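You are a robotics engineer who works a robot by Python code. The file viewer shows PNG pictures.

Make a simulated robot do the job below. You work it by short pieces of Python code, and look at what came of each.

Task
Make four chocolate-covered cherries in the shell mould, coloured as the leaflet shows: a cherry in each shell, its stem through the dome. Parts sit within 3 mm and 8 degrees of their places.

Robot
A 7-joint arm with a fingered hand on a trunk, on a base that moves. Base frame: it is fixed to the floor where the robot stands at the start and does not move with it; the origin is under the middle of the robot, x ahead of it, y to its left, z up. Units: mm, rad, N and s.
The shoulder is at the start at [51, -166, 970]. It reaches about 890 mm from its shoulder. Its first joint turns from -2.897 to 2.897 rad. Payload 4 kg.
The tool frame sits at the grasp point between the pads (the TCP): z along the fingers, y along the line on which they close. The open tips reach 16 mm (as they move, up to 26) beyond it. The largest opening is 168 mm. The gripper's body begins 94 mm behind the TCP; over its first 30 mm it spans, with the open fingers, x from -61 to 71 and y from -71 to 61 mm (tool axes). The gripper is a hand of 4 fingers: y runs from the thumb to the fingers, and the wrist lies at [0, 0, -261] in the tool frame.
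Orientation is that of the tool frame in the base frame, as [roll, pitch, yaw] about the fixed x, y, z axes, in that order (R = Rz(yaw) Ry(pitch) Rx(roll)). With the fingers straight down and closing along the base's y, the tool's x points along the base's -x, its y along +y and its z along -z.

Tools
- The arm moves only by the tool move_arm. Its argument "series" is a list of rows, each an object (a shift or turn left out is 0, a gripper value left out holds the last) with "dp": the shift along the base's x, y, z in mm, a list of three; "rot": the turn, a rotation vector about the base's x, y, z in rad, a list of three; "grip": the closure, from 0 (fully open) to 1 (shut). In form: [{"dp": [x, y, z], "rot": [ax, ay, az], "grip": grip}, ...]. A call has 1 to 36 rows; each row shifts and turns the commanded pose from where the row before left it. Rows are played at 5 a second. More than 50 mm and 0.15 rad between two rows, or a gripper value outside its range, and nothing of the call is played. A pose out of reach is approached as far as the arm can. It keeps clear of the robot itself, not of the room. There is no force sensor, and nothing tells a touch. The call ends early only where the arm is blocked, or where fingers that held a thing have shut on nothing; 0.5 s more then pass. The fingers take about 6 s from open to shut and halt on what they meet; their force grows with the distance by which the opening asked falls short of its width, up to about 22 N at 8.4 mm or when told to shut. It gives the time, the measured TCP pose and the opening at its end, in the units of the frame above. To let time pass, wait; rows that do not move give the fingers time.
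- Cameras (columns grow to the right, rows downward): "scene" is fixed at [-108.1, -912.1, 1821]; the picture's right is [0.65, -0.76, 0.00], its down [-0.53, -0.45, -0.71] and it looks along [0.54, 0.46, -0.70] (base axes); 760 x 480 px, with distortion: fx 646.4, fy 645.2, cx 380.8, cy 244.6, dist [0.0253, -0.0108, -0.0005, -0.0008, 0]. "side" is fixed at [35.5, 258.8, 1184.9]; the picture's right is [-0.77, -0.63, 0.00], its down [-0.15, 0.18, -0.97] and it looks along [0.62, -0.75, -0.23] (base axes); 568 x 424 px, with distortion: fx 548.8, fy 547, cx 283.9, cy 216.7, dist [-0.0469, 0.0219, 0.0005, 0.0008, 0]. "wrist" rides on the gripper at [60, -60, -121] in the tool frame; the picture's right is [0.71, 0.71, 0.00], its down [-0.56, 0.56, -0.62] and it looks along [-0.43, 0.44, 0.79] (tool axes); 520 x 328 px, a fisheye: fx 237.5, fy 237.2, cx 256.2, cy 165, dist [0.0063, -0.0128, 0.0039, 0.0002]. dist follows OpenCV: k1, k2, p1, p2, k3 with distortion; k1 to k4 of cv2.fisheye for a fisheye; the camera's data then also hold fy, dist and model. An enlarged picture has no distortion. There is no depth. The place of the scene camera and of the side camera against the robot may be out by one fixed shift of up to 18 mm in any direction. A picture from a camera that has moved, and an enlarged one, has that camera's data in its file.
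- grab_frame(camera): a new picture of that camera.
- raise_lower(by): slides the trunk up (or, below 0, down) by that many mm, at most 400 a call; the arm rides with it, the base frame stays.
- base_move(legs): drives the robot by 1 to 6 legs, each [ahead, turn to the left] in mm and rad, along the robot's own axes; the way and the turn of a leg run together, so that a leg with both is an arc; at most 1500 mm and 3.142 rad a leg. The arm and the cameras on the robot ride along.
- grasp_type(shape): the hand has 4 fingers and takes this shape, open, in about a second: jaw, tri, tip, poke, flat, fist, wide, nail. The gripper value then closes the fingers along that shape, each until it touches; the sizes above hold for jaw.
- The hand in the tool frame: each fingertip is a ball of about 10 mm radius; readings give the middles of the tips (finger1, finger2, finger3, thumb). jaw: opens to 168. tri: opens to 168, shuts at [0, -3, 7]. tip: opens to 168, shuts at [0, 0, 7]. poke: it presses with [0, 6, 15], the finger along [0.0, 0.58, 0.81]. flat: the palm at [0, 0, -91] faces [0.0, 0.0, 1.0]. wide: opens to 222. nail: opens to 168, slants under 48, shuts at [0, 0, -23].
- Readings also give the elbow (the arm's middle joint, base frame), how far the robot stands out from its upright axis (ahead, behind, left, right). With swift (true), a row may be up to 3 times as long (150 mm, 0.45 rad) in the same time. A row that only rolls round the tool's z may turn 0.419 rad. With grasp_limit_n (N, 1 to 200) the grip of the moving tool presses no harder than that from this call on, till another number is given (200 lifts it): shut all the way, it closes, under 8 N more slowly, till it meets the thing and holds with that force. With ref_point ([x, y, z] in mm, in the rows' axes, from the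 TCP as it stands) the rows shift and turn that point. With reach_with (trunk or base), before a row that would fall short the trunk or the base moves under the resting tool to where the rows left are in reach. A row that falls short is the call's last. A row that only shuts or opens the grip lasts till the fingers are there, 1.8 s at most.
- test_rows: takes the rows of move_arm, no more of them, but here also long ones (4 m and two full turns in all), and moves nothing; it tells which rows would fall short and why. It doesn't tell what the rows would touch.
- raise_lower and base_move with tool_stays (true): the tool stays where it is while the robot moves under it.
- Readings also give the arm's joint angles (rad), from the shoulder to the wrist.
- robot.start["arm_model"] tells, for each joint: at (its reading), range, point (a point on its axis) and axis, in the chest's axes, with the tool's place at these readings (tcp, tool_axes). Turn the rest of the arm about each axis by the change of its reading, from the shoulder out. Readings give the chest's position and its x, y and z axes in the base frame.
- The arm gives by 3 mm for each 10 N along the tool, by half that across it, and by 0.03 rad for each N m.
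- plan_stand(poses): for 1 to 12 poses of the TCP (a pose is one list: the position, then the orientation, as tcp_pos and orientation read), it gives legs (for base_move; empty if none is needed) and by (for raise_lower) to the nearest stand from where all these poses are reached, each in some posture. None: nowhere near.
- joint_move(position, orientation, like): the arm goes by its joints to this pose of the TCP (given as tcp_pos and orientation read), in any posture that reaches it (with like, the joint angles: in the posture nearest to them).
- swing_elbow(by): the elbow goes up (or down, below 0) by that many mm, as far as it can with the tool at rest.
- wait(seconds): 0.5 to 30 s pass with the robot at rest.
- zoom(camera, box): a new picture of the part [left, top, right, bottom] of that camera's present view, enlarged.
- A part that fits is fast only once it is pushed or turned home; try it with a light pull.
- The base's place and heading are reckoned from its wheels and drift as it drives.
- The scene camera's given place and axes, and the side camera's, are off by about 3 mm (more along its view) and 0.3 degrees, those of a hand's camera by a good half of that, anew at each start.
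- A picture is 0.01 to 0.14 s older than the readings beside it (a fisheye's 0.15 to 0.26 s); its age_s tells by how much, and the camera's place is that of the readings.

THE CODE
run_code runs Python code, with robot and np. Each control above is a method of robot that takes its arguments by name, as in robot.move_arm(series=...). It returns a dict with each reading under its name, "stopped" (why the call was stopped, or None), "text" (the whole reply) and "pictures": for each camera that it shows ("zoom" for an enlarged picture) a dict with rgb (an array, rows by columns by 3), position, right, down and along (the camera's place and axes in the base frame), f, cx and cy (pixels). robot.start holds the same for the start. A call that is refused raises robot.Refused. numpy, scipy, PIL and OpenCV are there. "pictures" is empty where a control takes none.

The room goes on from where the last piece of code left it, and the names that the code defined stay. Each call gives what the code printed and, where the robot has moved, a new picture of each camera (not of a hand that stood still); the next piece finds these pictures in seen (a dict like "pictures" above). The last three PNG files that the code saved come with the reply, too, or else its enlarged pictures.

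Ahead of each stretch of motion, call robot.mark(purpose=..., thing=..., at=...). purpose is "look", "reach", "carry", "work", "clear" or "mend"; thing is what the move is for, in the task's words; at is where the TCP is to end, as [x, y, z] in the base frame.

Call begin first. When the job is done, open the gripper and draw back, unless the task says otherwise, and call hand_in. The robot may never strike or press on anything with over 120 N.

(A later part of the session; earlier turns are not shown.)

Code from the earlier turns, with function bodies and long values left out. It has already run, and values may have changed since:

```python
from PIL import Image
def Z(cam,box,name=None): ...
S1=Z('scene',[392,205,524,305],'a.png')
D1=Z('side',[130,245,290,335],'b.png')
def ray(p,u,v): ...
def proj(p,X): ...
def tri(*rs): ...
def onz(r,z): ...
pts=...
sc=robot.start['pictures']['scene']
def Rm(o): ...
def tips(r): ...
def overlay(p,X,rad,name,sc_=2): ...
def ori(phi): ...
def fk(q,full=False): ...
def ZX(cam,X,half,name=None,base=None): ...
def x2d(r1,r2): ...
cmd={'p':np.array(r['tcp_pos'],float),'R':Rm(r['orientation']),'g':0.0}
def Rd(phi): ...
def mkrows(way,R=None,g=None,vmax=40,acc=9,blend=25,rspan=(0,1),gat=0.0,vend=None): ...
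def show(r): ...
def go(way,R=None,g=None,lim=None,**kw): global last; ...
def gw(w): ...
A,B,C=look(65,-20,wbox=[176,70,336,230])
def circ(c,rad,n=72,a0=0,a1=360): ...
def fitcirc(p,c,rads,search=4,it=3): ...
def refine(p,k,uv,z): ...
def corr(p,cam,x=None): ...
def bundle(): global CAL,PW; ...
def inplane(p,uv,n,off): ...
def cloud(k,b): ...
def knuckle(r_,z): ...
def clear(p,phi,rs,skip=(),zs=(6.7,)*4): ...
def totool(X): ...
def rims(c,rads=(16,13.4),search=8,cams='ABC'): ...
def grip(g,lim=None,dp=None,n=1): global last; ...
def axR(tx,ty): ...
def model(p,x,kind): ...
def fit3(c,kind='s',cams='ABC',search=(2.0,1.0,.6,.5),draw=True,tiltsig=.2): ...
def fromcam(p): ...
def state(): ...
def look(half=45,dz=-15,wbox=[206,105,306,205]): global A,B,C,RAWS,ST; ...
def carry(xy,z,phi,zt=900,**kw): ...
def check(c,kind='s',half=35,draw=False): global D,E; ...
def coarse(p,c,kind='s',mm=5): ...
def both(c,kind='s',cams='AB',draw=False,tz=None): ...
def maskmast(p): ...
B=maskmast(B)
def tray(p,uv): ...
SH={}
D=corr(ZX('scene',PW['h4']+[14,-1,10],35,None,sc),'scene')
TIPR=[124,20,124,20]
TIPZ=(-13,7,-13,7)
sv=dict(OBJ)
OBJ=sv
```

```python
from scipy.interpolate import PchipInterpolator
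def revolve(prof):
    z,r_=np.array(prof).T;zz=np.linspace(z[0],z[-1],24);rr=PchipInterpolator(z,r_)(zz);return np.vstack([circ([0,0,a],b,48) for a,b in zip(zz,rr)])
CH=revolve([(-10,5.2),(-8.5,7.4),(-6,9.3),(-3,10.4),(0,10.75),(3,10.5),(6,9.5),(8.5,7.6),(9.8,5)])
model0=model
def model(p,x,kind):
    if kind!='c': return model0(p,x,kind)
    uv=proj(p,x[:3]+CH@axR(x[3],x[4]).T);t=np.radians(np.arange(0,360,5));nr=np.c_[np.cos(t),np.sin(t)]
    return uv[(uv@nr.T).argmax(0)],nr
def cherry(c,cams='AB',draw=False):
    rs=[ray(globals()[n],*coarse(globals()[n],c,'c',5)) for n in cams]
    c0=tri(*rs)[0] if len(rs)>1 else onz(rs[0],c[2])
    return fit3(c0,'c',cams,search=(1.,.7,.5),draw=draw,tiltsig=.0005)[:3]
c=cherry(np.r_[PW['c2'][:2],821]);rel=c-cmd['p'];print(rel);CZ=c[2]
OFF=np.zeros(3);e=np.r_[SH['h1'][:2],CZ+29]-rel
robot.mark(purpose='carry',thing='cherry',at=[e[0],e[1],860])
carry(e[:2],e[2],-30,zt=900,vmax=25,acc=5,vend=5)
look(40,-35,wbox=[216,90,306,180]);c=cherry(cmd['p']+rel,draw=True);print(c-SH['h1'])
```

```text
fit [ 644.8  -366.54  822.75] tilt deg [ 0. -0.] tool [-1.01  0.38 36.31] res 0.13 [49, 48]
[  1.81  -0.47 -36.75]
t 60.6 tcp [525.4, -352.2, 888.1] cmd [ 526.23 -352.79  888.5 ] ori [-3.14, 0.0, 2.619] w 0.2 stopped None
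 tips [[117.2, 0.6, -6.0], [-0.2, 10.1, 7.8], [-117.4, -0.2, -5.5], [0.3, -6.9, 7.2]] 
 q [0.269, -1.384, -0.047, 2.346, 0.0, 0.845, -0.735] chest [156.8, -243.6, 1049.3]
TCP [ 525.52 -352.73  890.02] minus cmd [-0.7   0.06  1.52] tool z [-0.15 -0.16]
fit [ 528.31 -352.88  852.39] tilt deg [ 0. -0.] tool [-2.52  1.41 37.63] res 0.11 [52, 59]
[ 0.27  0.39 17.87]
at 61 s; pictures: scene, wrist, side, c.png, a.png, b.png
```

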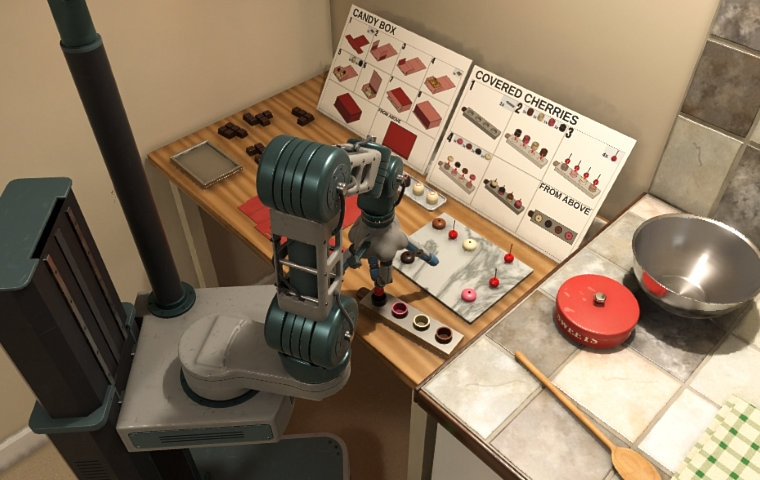

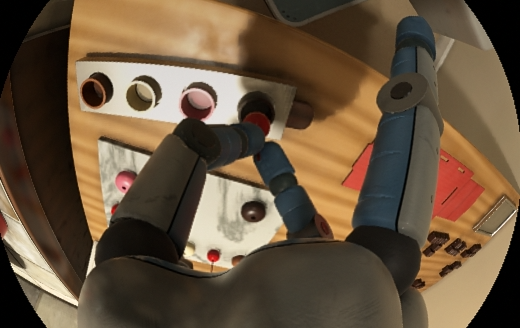

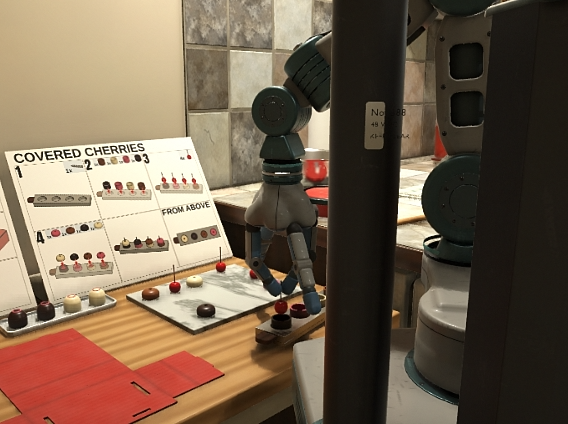

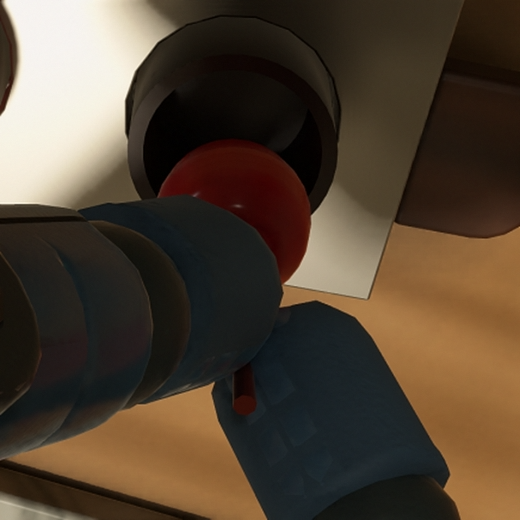

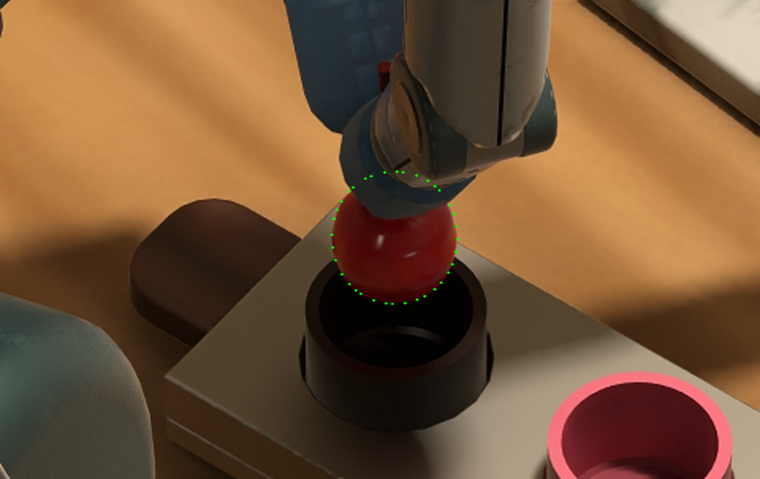

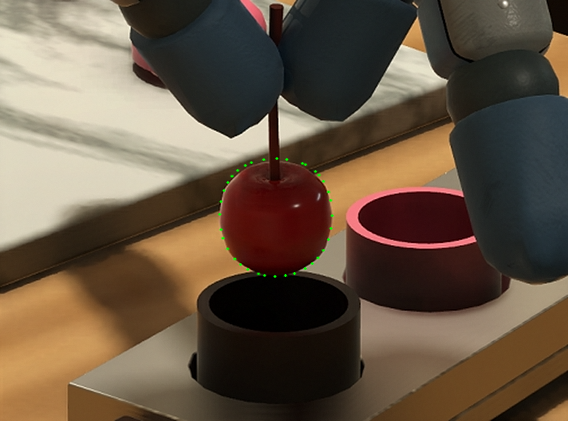

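```python
def setcherry(c,h):
    d=np.r_[SH[h][:2]-c[:2],0]
    go([cmd['p']+d+[0,0,-6],cmd['p']+d+[0,0,822.6-c[2]]],vmax=8,acc=4,vend=2.5,blend=3)
setcherry(c,'h1')
look(35,-15,wbox=[216,100,296,180]);A0,B0,C0=A,B,C
robot.mark(purpose='clear',thing='cherry',at=cmd['p'].tolist())
grip(gw(16))
look(35,-15,wbox=[216,100,296,180])
for n,p,q in (('a',A0,A),('b',B0,B),('c',C0,C)): Image.fromarray(np.hstack([p['rgb'],q['rgb']])).save(n+'.png')
```

```text
t 62.3 tcp [525.8, -354.4, 858.3] cmd [ 525.95 -353.18  858.71] ori [-3.14, 0.0, 2.619] w 0.2 stopped None
 tips [[117.2, 0.6, -6.0], [-0.1, 9.4, 6.8], [-117.4, -0.2, -5.5], [0.3, -6.9, 7.2]] 
 q [0.265, -1.375, 0.03, 2.389, 0.0, 0.724, -0.74] chest [156.5, -243.6, 1049.3]
TCP [ 524.82 -353.31  858.34] minus cmd [-1.14 -0.13 -0.38] tool z [-0.24 -0.06]
t 63.5 tcp [525.2, -354.8, 857.6] cmd [ 525.95 -353.18  858.71] ori [-3.14, 0.0, 2.619] w 15.0 stopped None
 tips [[123.5, 0.3, -11.5], [0.0, 17.6, 6.5], [-122.9, 0.2, -13.0], [0.5, -17.8, 6.9]] 
 q [0.265, -1.375, 0.033, 2.391, 0.0, 0.721, -0.742] chest [156.6, -243.6, 1049.3]
TCP [ 526.51 -354.55  858.29] minus cmd [ 0.56 -1.37 -0.42] tool z [-0.19 -0.08]
at 64 s; pictures: scene, wrist, side, a.png, b.png, c.png
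```

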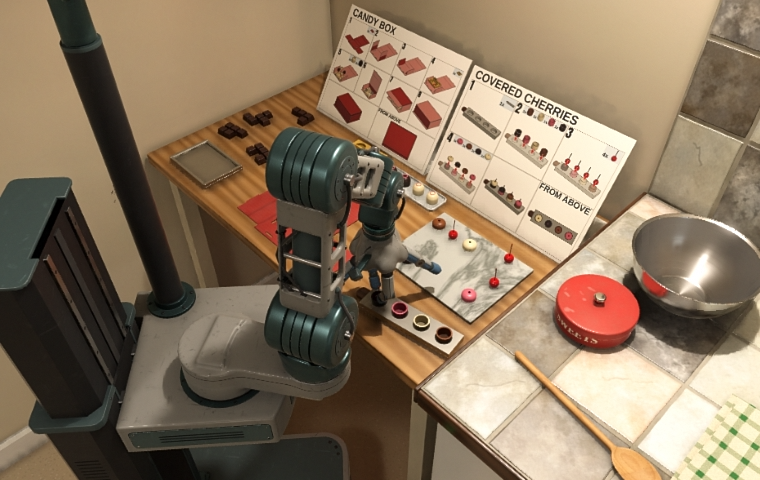

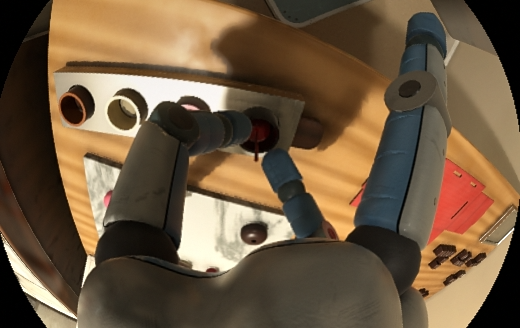

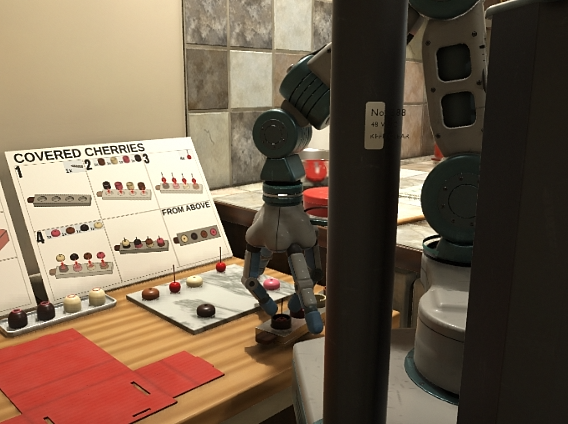

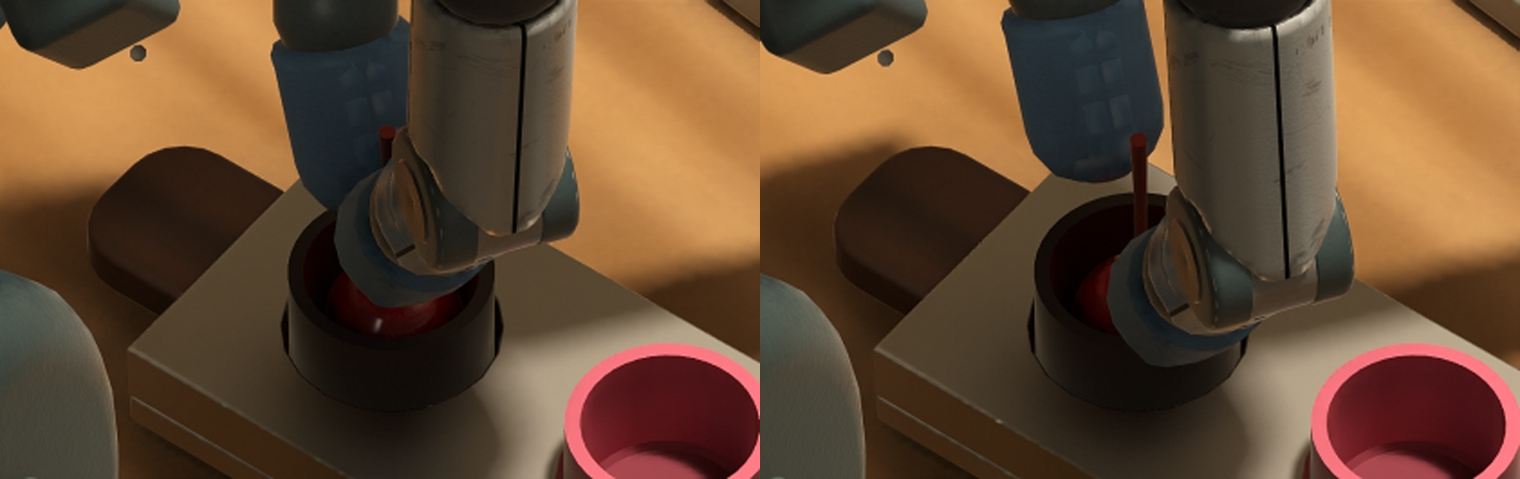

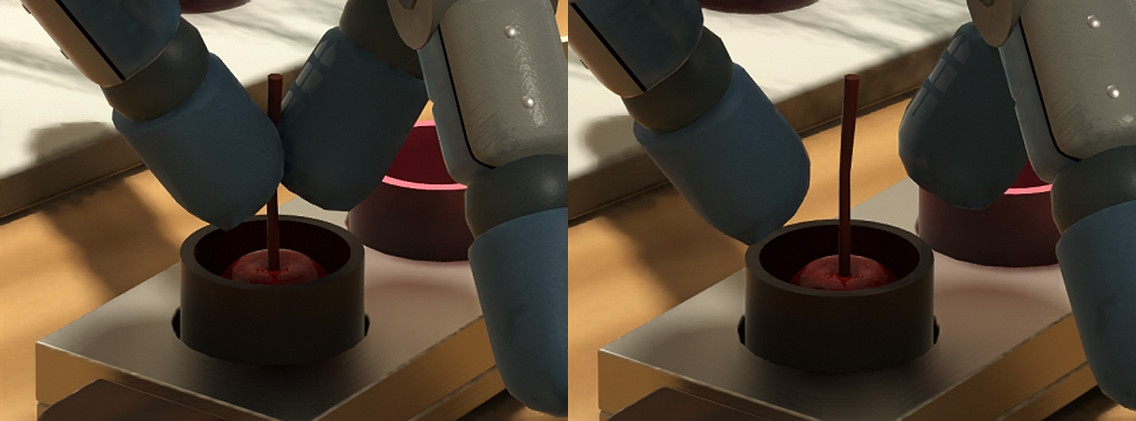

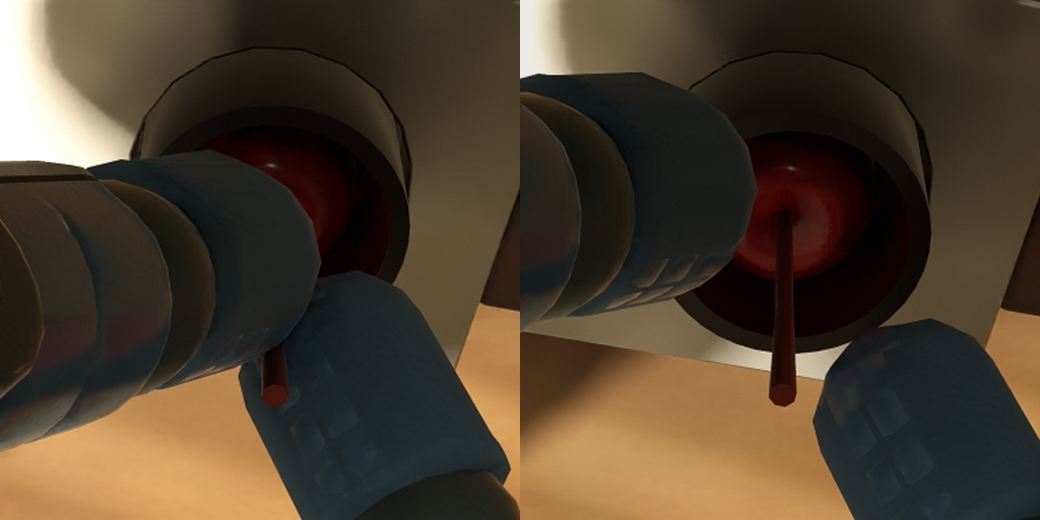

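```python
OBJ['c2']=np.r_[SH['h1'][:2],811]
def tostem(k,phi=-30,off=(-.3,.3)):
    s=(PW[k]*.6+PW[k+'top']*.4)[:2]+off
    robot.mark(purpose='reach',thing='cherry',at=[*s,859.5])
    carry(s,859.5,phi,zt=906,blend=20,vend=5)
    look(35,-22,wbox=[216,105,296,185])
tostem('c1')
```

```text
t 67.2 tcp [782.9, -354.4, 858.5] cmd [ 782.79 -354.36  859.5 ] ori [3.141, -0.001, 2.619] w 14.9 stopped None
 tips [[123.9, -0.2, -12.1], [-0.5, 17.0, 7.0], [-124.0, -0.3, -12.0], [0.5, -17.8, 6.9]] 
 q [-0.061, -0.836, 0.696, 1.384, 0.002, 1.061, -0.953] chest [156.7, -243.4, 1049.7]
TCP [ 782.24 -354.05  860.63] minus cmd [-0.56  0.31  1.13] tool z [-0.1  -0.09]
at 67 s; pictures: scene, wrist, side, a.png, b.png, c.png
```

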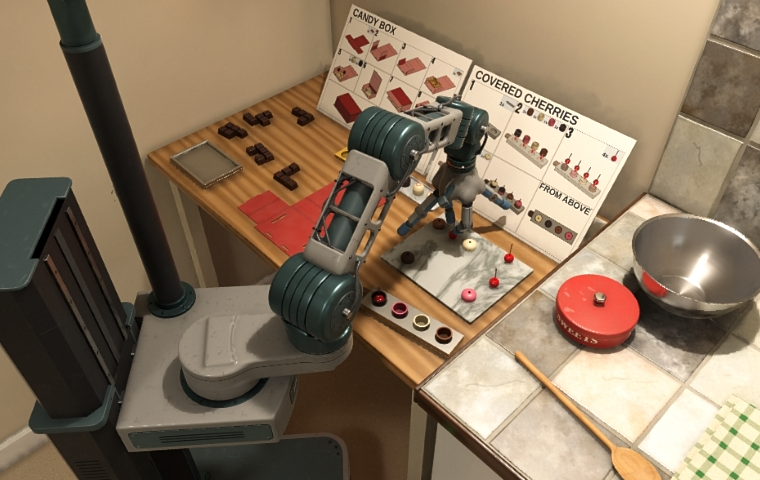

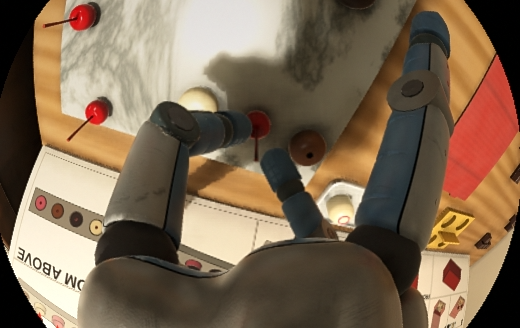

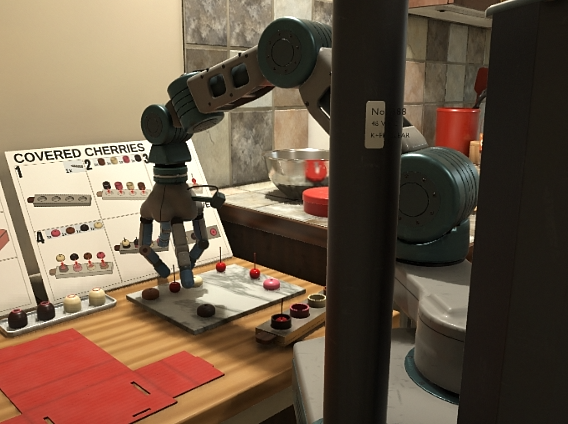

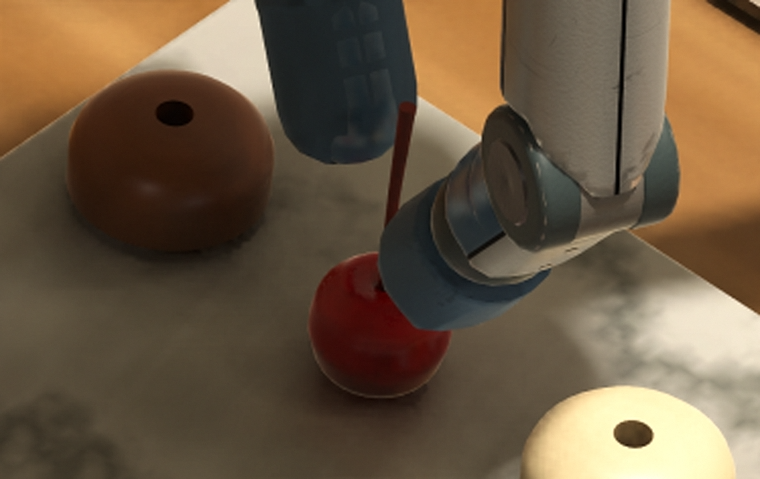

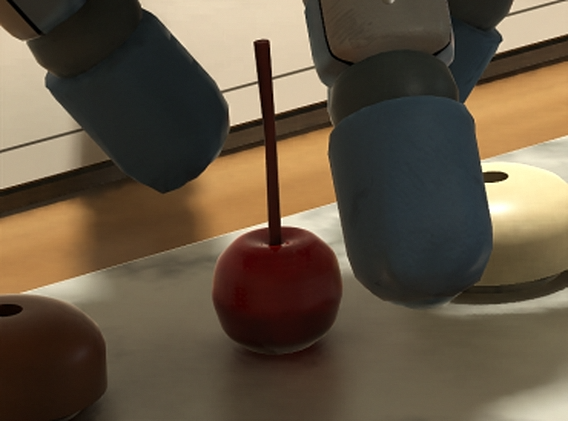

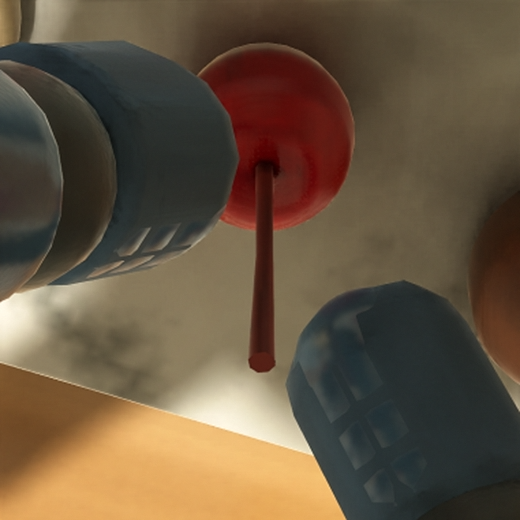

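```python
def takecherry(k,h,cams='AB',phi0=-30):
    global rel,B
    grip(1.0,3,n=2)
    look(35,-22,wbox=[216,105,296,185])
    c=cherry(np.r_[PW[k][:2],822.7]);rel=c-cmd['p'];print('rel',rel)
    assert np.linalg.norm(c-PW[k])<4
    e=np.r_[SH[h][:2],CZ+29]-rel
    robot.mark(purpose='carry',thing='cherry',at=[e[0],e[1],859])
    carry(e[:2],e[2],-30,zt=902,vmax=28,acc=5,vend=5)
    look(40,-35,wbox=[216,90,306,180])
    if h in('h3','h4'): B=maskmast(B)
    c=cherry(cmd['p']+rel,cams,draw=True);print(c-SH[h]);return c
c=takecherry('c1','h2')
```

```text
t 68.5 tcp [783.1, -354.2, 858.2] cmd [ 782.79 -354.36  859.5 ] ori [3.141, -0.001, 2.619] w 0.0 stopped None
 tips [[117.7, -0.4, -7.1], [0.4, 8.6, 7.6], [-116.7, -0.3, -6.8], [-0.7, -7.4, 7.4]] 
 q [-0.063, -0.834, 0.698, 1.384, 0.0, 1.061, -0.953] chest [156.7, -243.6, 1049.7]
TCP [ 782.42 -353.9   860.33] minus cmd [-0.37  0.46  0.83] tool z [-0.1  -0.06]
fit [ 782.98 -355.68  823.46] tilt deg [-0.  0.] tool [-1.4  -1.2  36.87] res 0.11 [40, 43]
rel [  0.18  -1.32 -36.04]
t 72.1 tcp [533.5, -401.8, 885.3] cmd [ 531.82 -403.05  887.79] ori [3.141, -0.001, 2.619] w 0.0 stopped None
 tips [[111.2, 0.1, -2.8], [-0.2, 7.8, 6.7], [-111.1, 0.4, -3.1], [-0.7, -7.4, 7.4]] 
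 q [0.356, -1.295, -0.012, 2.318, 0.0, 0.838, -0.913] chest [156.6, -243.6, 1049.7]
TCP [ 532.5  -403.02  887.5 ] minus cmd [ 0.68  0.03 -0.29] tool z [-0.07 -0.01]
fit [ 532.8  -404.33  851.7 ] tilt deg [-0. -0.] tool [-0.94 -0.96 35.79] res 0.12 [55, 41]
[ 0.8   0.04 17.15]
at 72 s; pictures: scene, wrist, side, c.png, a.png, b.png
```

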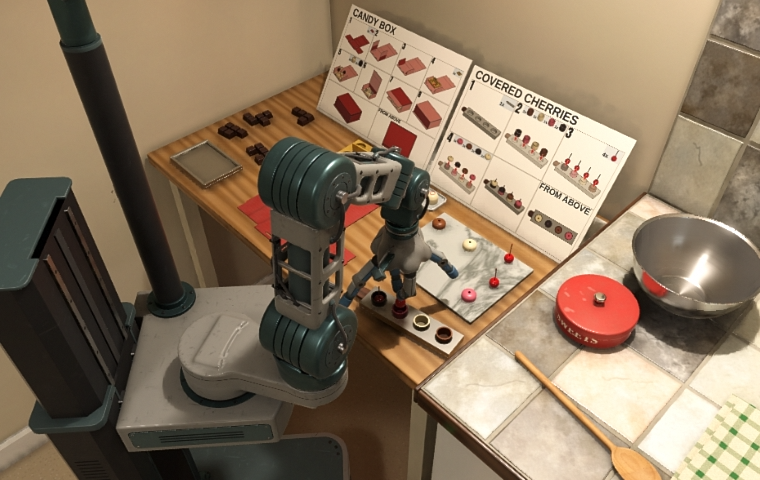

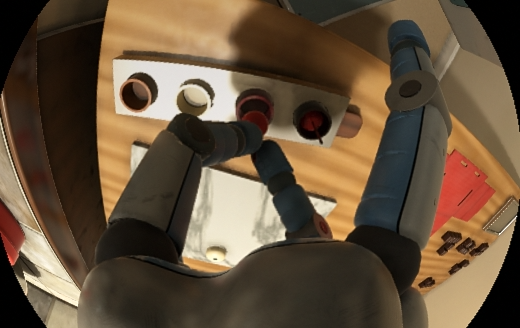

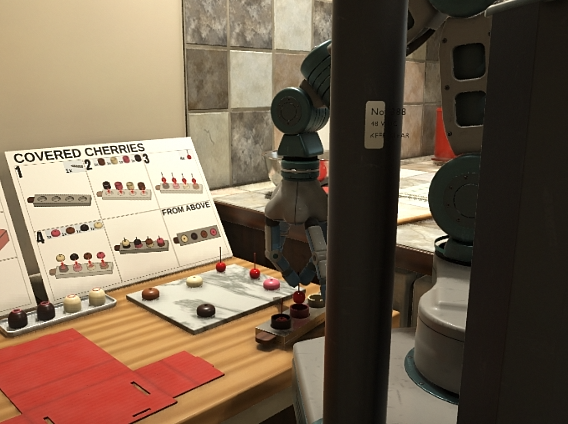

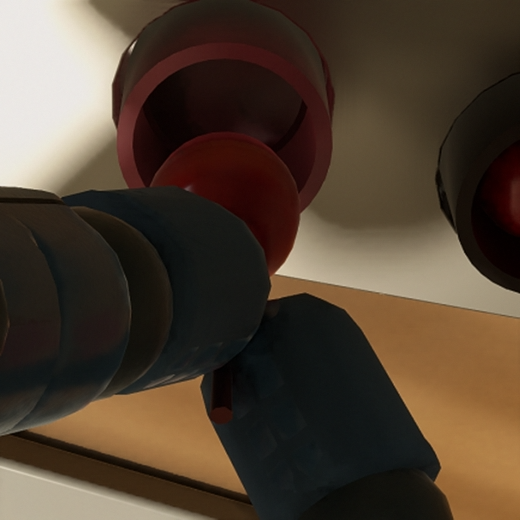

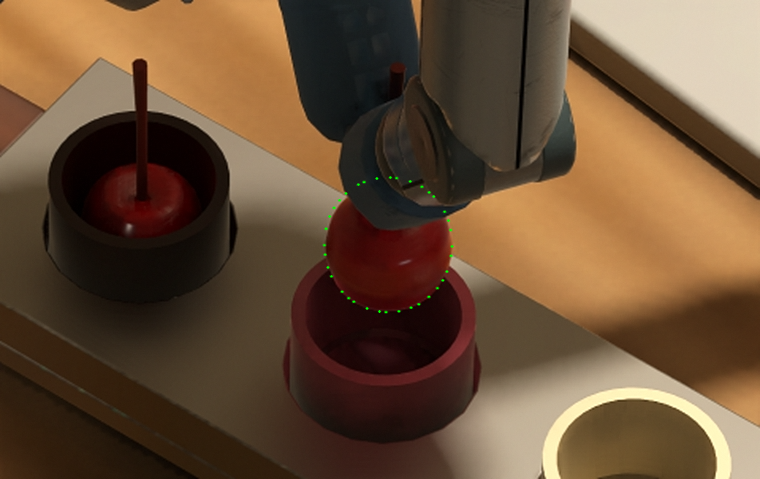

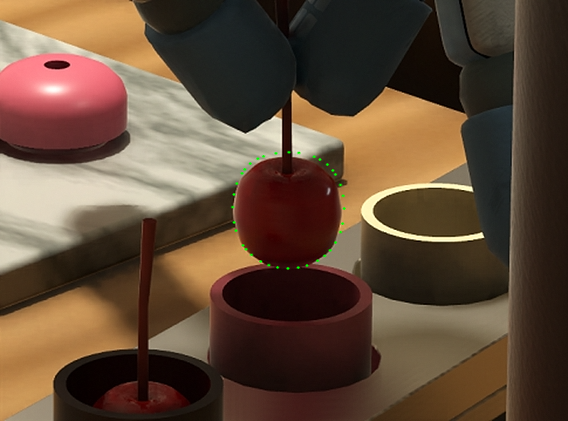

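```python
setcherry(c,'h2')
robot.mark(purpose='clear',thing='cherry',at=cmd['p'].tolist())
grip(gw(16))
look(35,-15,wbox=[216,100,296,180]);A0,B0,C0=A,B,C
OBJ['c1']=np.r_[SH['h2'][:2],811]
tostem('c4',-54,off=(-.2,.3))
for n,p,q in (('a',A0,A),('b',B0,B),('c',C0,C)): Image.fromarray(np.hstack([p['rgb'],q['rgb']])).save(n+'.png')
```

```text
t 73.6 tcp [533.1, -402.2, 857.3] cmd [ 531.02 -403.09  858.69] ori [3.141, -0.001, 2.619] w 0.0 stopped None
 tips [[111.2, 0.1, -2.8], [0.2, 8.3, 5.8], [-111.1, 0.4, -3.1], [0.4, -8.4, 6.9]] 
 q [0.353, -1.288, 0.061, 2.356, 0.0, 0.724, -0.915] chest [156.5, -243.5, 1049.8]
t 75.1 tcp [531.7, -402.5, 855.9] cmd [ 531.02 -403.09  858.69] ori [3.141, -0.001, 2.619] w 16.7 stopped None
 tips [[123.2, -0.7, -12.3], [-0.1, 19.0, 7.1], [-124.5, 0.0, -12.1], [-0.6, -18.9, 5.5]] 
 q [0.353, -1.288, 0.061, 2.356, 0.0, 0.723, -0.915] chest [156.6, -243.6, 1049.7]
TCP [ 531.92 -402.88  858.83] minus cmd [0.9  0.2  0.14] tool z [ 0.04 -0.05]
t 78.7 tcp [801.2, -490.1, 858.2] cmd [ 800.41 -490.07  859.5 ] ori [3.139, -0.002, 2.198] w 16.9 stopped None
 tips [[123.9, -0.2, -12.5], [-0.1, 19.0, 7.1], [-124.3, 0.1, -12.9], [-0.6, -18.9, 5.5]] 
 q [-0.01, -0.618, 0.824, 1.164, -0.002, 1.157, -0.798] chest [157.0, -243.6, 1050.7]
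TCP [ 801.27 -489.57  859.53] minus cmd [0.86 0.5  0.03] tool z [-0.1   0.07]
at 79 s; pictures: scene, wrist, side, a.png, b.png, c.png
```

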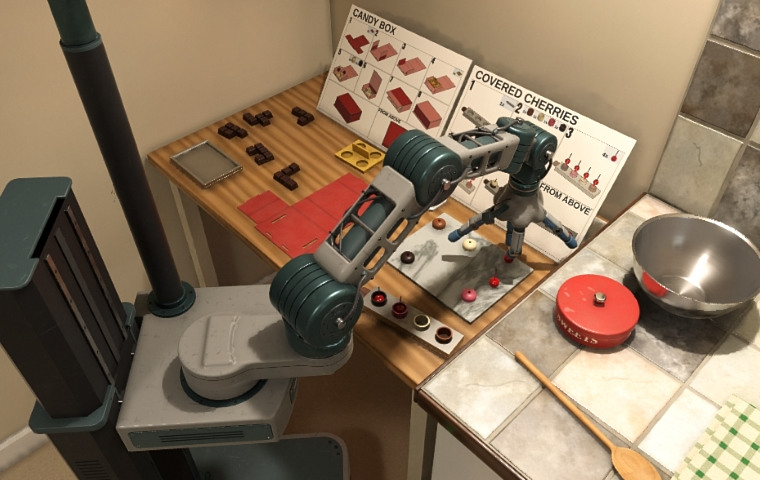

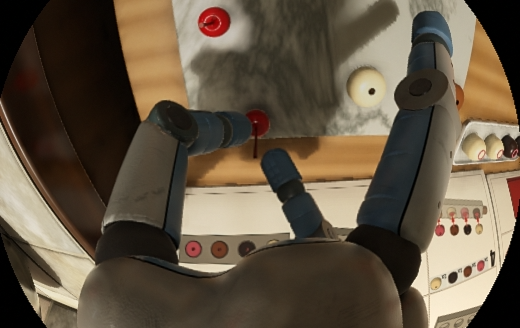

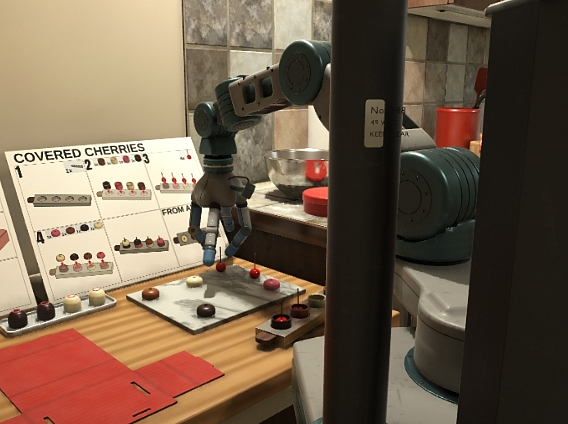

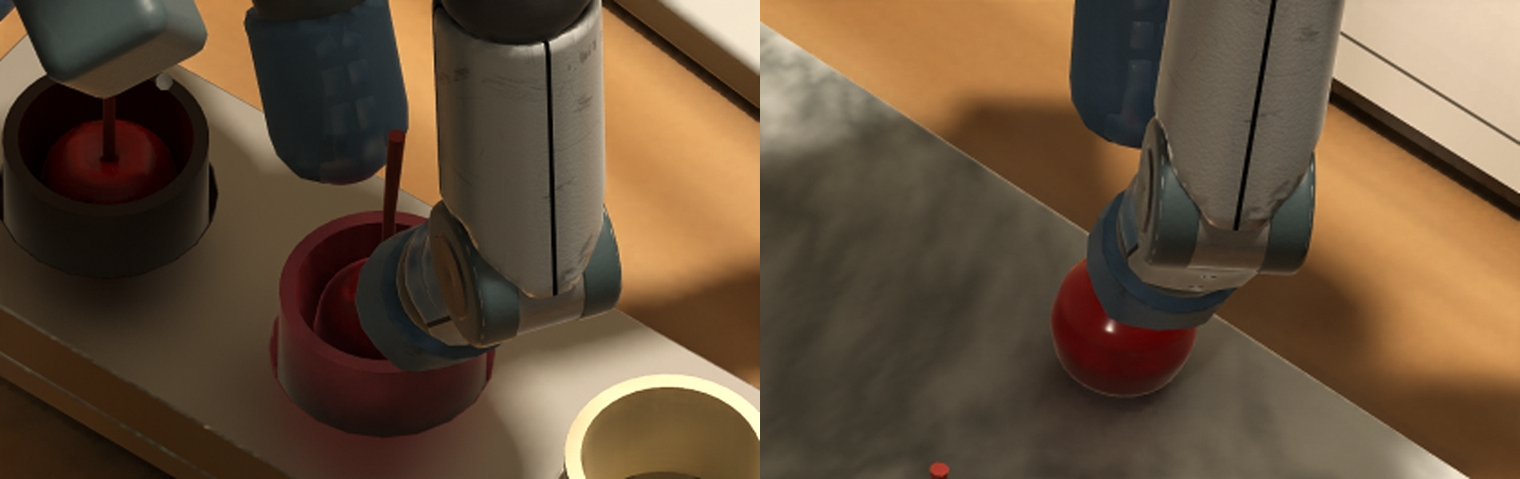

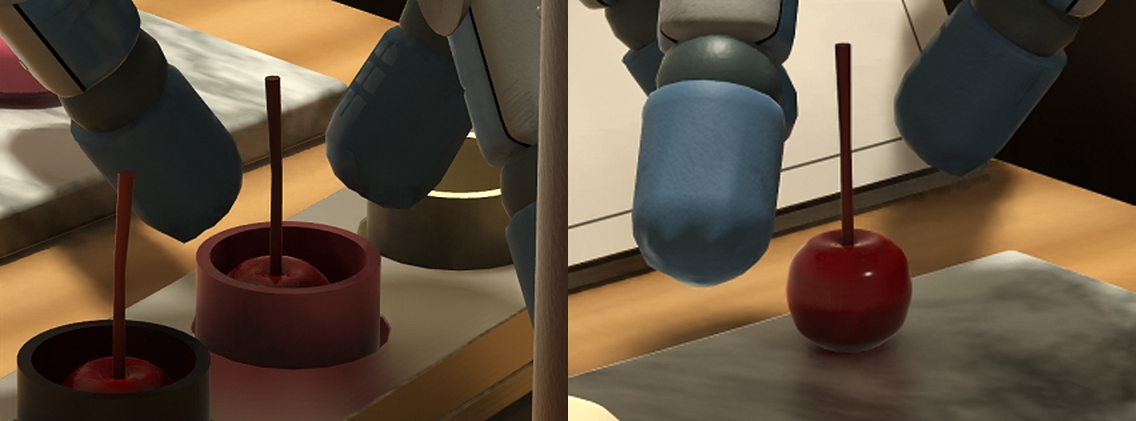

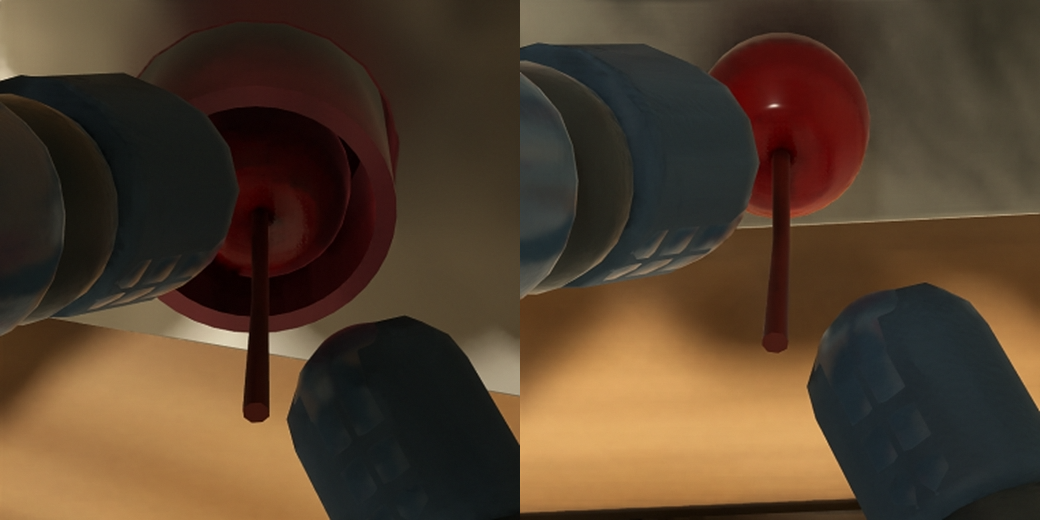

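```python
c=takecherry('c4','h3')
```

```text
t 80.4 tcp [801.2, -489.9, 858.3] cmd [ 800.41 -490.07  859.5 ] ori [3.139, -0.002, 2.198] w 0.0 stopped None
 tips [[116.6, -0.4, -5.9], [-0.3, 7.6, 6.6], [-116.8, 0.5, -6.3], [0.1, -8.9, 7.3]] 
 q [-0.01, -0.618, 0.824, 1.164, -0.002, 1.157, -0.798] chest [157.0, -243.6, 1050.7]
TCP [ 801.27 -489.46  859.64] minus cmd [0.87 0.61 0.14] tool z [-0.1   0.08]
fit [ 799.9  -491.4   821.94] tilt deg [-0. -0.] tool [-0.84 -2.23 37.69] res 0.14 [48, 54]
rel [ -0.51  -1.33 -37.56]
t 84.2 tcp [535.3, -455.3, 888.4] cmd [ 535.   -455.55  889.31] ori [3.14, -0.003, 2.62] w 0.0 stopped None
 tips [[110.1, 0.2, -3.4], [-0.3, 7.6, 6.6], [-112.1, -0.1, -2.8], [0.1, -8.9, 7.3]] 
 q [0.447, -1.206, 0.035, 2.255, -0.003, 0.853, -1.089] chest [157.0, -243.7, 1050.7]
TCP [ 536.01 -455.35  889.93] minus cmd [1.01 0.19 0.63] tool z [-0.07  0.07]
fit [ 535.79 -457.95  852.81] tilt deg [-0. -0.] tool [-1.17 -2.38 37.12] res 0.08 [56, 49]
[ 1.3  -1.08 18.21]
at 84 s; pictures: scene, wrist, side, c.png, a.png, b.png
```

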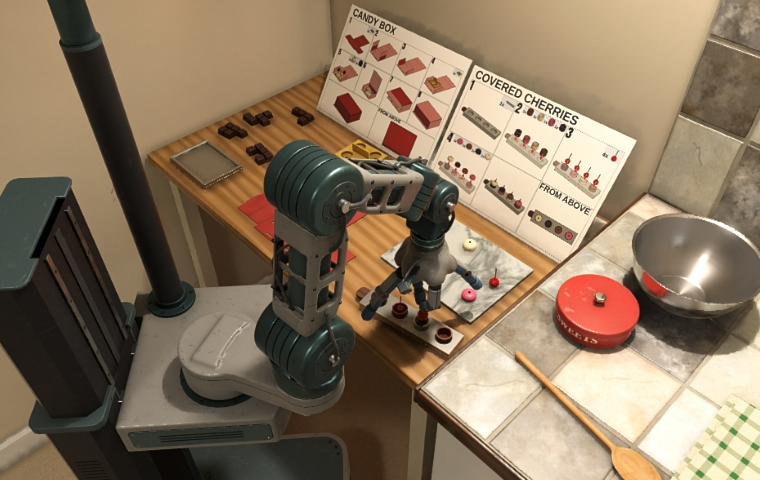

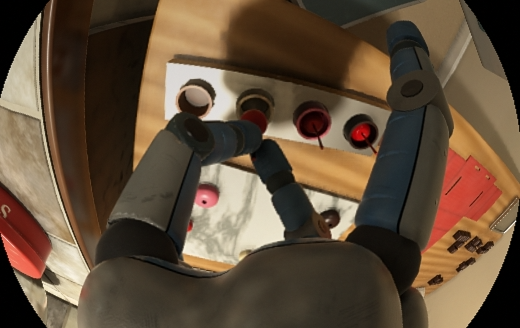

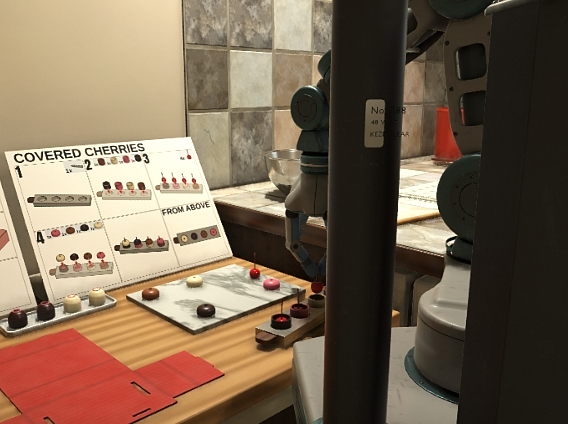

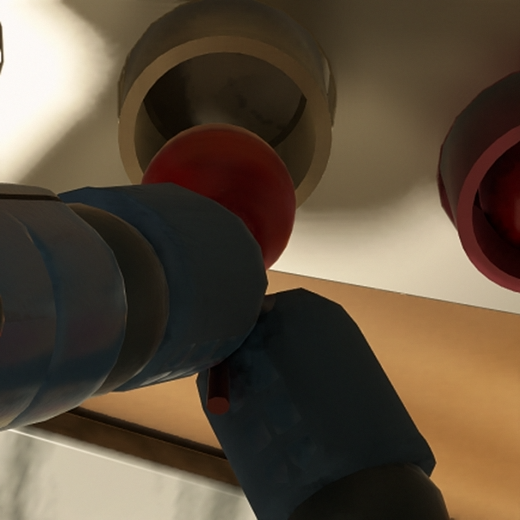

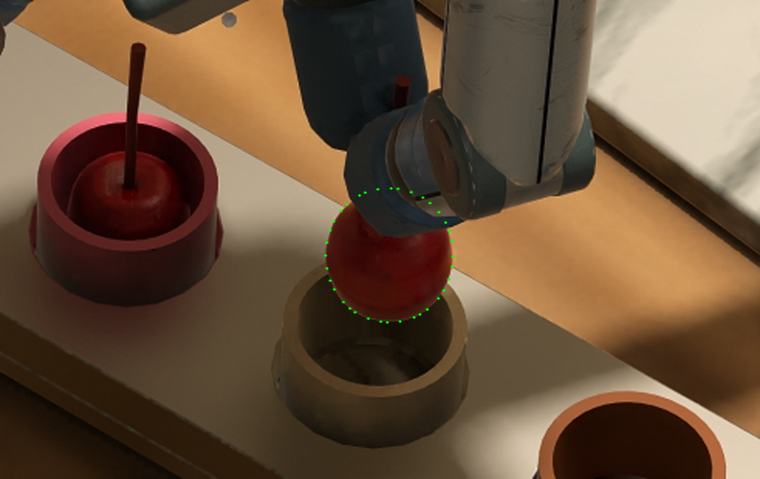

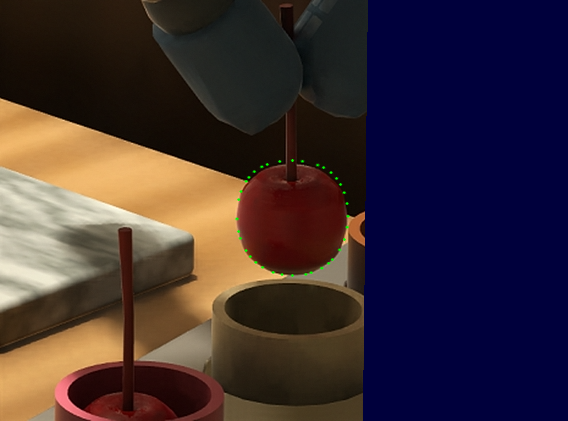

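```python
setcherry(c,'h3')
robot.mark(purpose='clear',thing='cherry',at=cmd['p'].tolist())
grip(gw(16))
look(35,-15,wbox=[216,100,296,180]);A0,B0,C0=A,B,C
OBJ['c4']=np.r_[SH['h3'][:2],811]
tostem('c3',-30,off=(-.6,.3))
for n,p,q in (('a',A0,A),('b',B0,B),('c',C0,C)): Image.fromarray(np.hstack([p['rgb'],q['rgb']])).save(n+'.png')
```

```text
t 85.7 tcp [532.7, -452.8, 858.9] cmd [ 533.69 -454.47  859.09] ori [3.14, -0.003, 2.62] w 0.0 stopped None
 tips [[110.1, 0.2, -3.4], [-0.2, 7.7, 6.5], [-112.1, -0.1, -2.8], [0.1, -8.9, 7.3]] 
 q [0.44, -1.208, 0.106, 2.3, -0.003, 0.738, -1.082] chest [156.8, -243.6, 1050.8]
t 87.0 tcp [534.1, -453.7, 857.5] cmd [ 533.69 -454.47  859.09] ori [3.14, -0.003, 2.62] w 16.1 stopped None
 tips [[123.1, -0.1, -12.1], [0.1, 18.1, 6.4], [-122.9, 0.4, -12.3], [0.2, -17.5, 7.5]] 
 q [0.44, -1.208, 0.108, 2.3, -0.003, 0.735, -1.08] chest [157.0, -243.6, 1050.7]
TCP [ 534.06 -452.03  858.07] minus cmd [ 0.37  2.44 -1.02] tool z [-0.13  0.15]
t 90.2 tcp [719.5, -503.8, 858.1] cmd [ 718.97 -504.07  859.5 ] ori [3.14, -0.003, 2.62] w 16.0 stopped None
 tips [[123.7, 0.1, -11.2], [0.1, 18.1, 6.4], [-123.4, 0.2, -12.3], [-0.1, -18.1, 5.5]] 
 q [0.208, -0.834, 0.607, 1.534, -0.003, 1.0, -1.222] chest [158.1, -243.8, 1049.5]
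TCP [ 718.61 -504.16  860.23] minus cmd [-0.36 -0.09  0.73] tool z [-0.15  0.12]
at 90 s; pictures: scene, wrist, side, a.png, b.png, c.png
```

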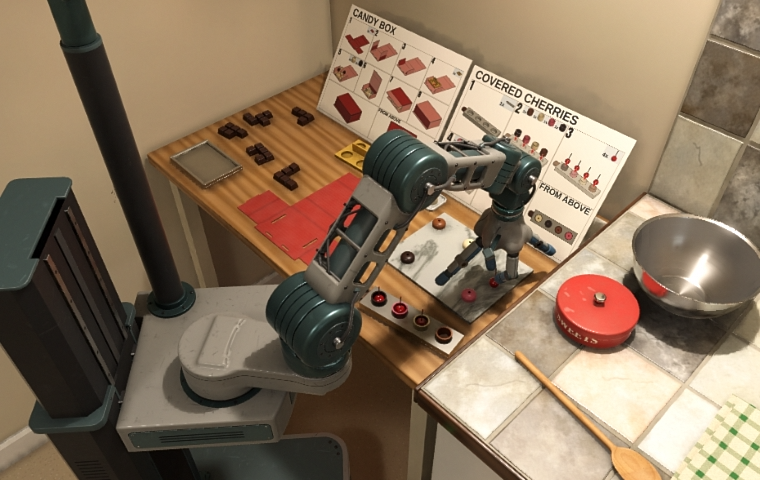

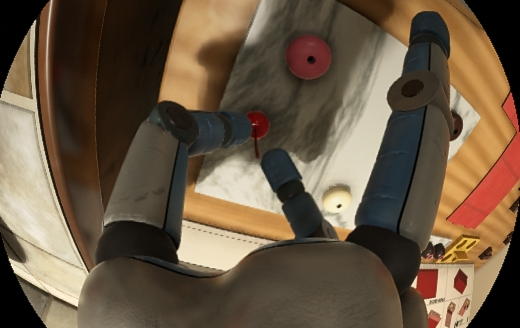

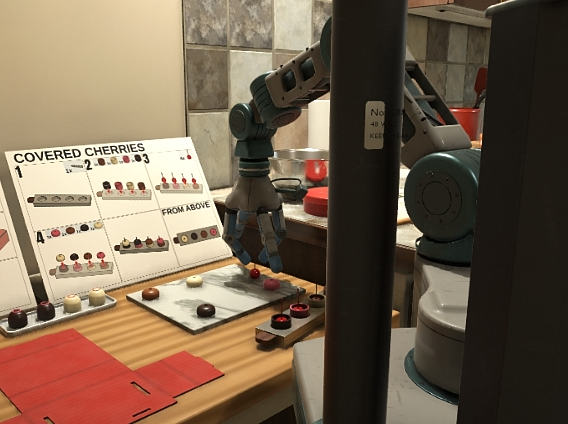

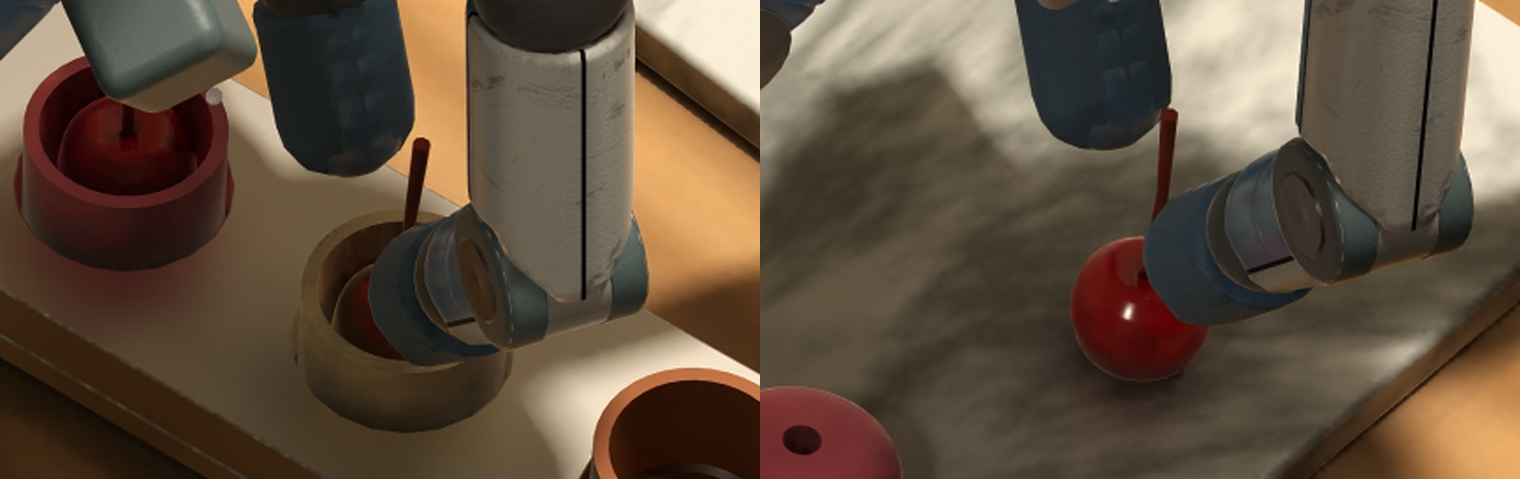

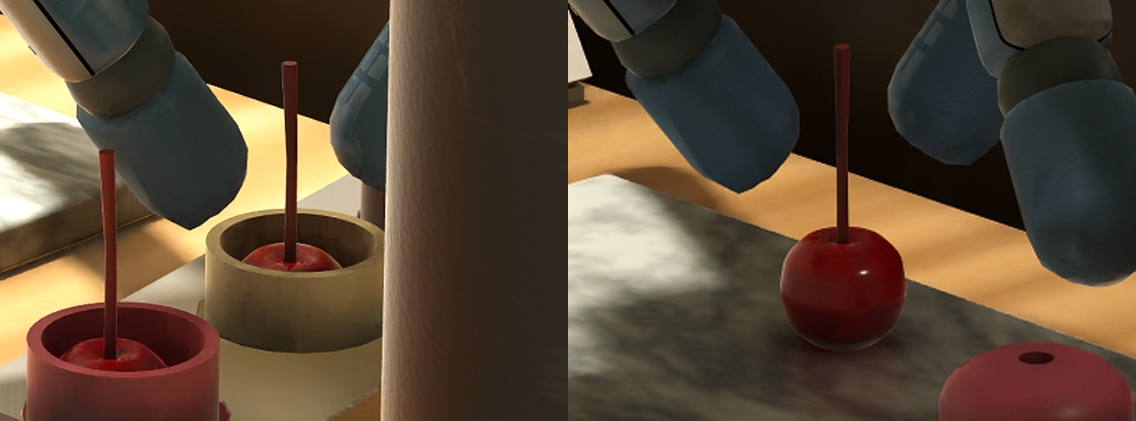

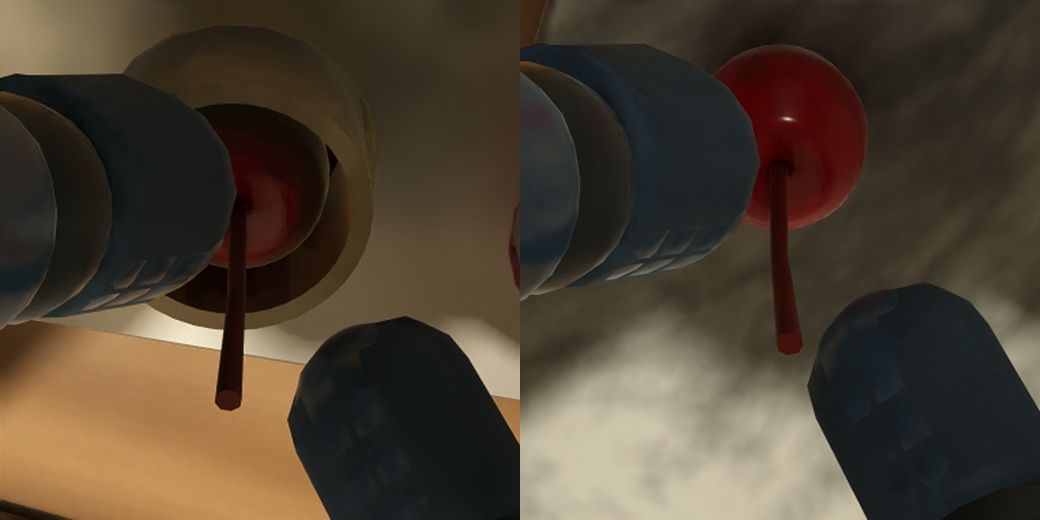

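```python
c=takecherry('c3','h4',cams='A')
uvA=proj(A,c)[0]
for dz in (0,.6,1.2): print('scene',onz(ray(A,*uvA),cmd['p'][2]+rel[2]+dz)-SH['h4'])
C=corr(Z('wrist',[206,70,346,180]),'wrist')
cc=cherry(ST[0]+rel,'C',draw=True)
for h in ('h4','h3'):
    s=fit3(onz(ray(C,*coarse(C,SH[h]+ST[0]-cmd['p'],'s',4)),834.5),'s','C',search=(1,.7,.5),draw=False,tiltsig=.001)
    zz=ST[0][2]-(cmd['p'][2]+1.2-834.5);s2=onz(ray(C,*proj(C,s[:3])[0]),zz);c2_=onz(ray(C,*proj(C,cc)[0]),zz+cmd['p'][2]+rel[2]+.6-834.5)
    print('wrist',h,c2_-s2+SH[h]-SH['h4'])
```

```text
t 91.5 tcp [719.3, -503.9, 858.2] cmd [ 718.97 -504.07  859.5 ] ori [3.14, -0.003, 2.62] w 0.0 stopped None
 tips [[118.4, 0.7, -7.2], [0.8, 8.0, 7.1], [-119.7, 0.5, -9.6], [0.6, -8.8, 6.8]] 
 q [0.209, -0.834, 0.607, 1.536, -0.003, 1.0, -1.222] chest [158.0, -243.8, 1049.5]
TCP [ 718.44 -504.18  860.35] minus cmd [-0.53 -0.11  0.85] tool z [-0.14  0.12]
fit [ 720.05 -505.46  822.28] tilt deg [-0. -0.] tool [-2.15 -0.33 38.06] res 0.15 [52, 47]
rel [  1.07  -1.39 -37.22]
t 94.7 tcp [537.9, -506.3, 887.7] cmd [ 537.48 -506.87  888.97] ori [3.14, -0.003, 2.62] w 0.0 stopped None
 tips [[112.4, -0.2, -3.2], [0.8, 8.0, 7.1], [-111.0, 0.6, -3.4], [0.6, -8.8, 6.8]] 
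 q [0.504, -1.108, 0.096, 2.178, -0.003, 0.869, -1.244] chest [157.9, -243.9, 1049.5]
TCP [ 537.81 -504.98  889.01] minus cmd [0.33 1.9  0.04] tool z [-0.02  0.1 ]
fit [ 548.03 -502.57  839.67] tilt deg [-0. -0.] tool [-7.71  7.13 49.34] res 0.06 [50]
[9.48 5.7  5.17]
scene [ 1.31  0.69 17.25]
scene [ 0.9   0.44 17.85]
scene [ 0.49  0.19 18.45]
fit [ 539.55 -506.49  849.84] tilt deg [-0. -0.] tool [-2.31 -0.5  39.17] res 0.04 [43]
fit [ 538.19 -507.06  829.51] tilt deg [-0.01  0.05] tool [-1.44 -1.7  59.5 ] res 0.1 [115]
wrist h4 [ 2.41  0.82 17.85]
fit [ 534.39 -454.65  829.33] tilt deg [-0.03  0.  ] tool [28.03 41.8  59.77] res 0.07 [160]
wrist h3 [ 2.13  0.97 17.96]
at 95 s; pictures: scene, wrist, side, b.png, a.png, c.png
```

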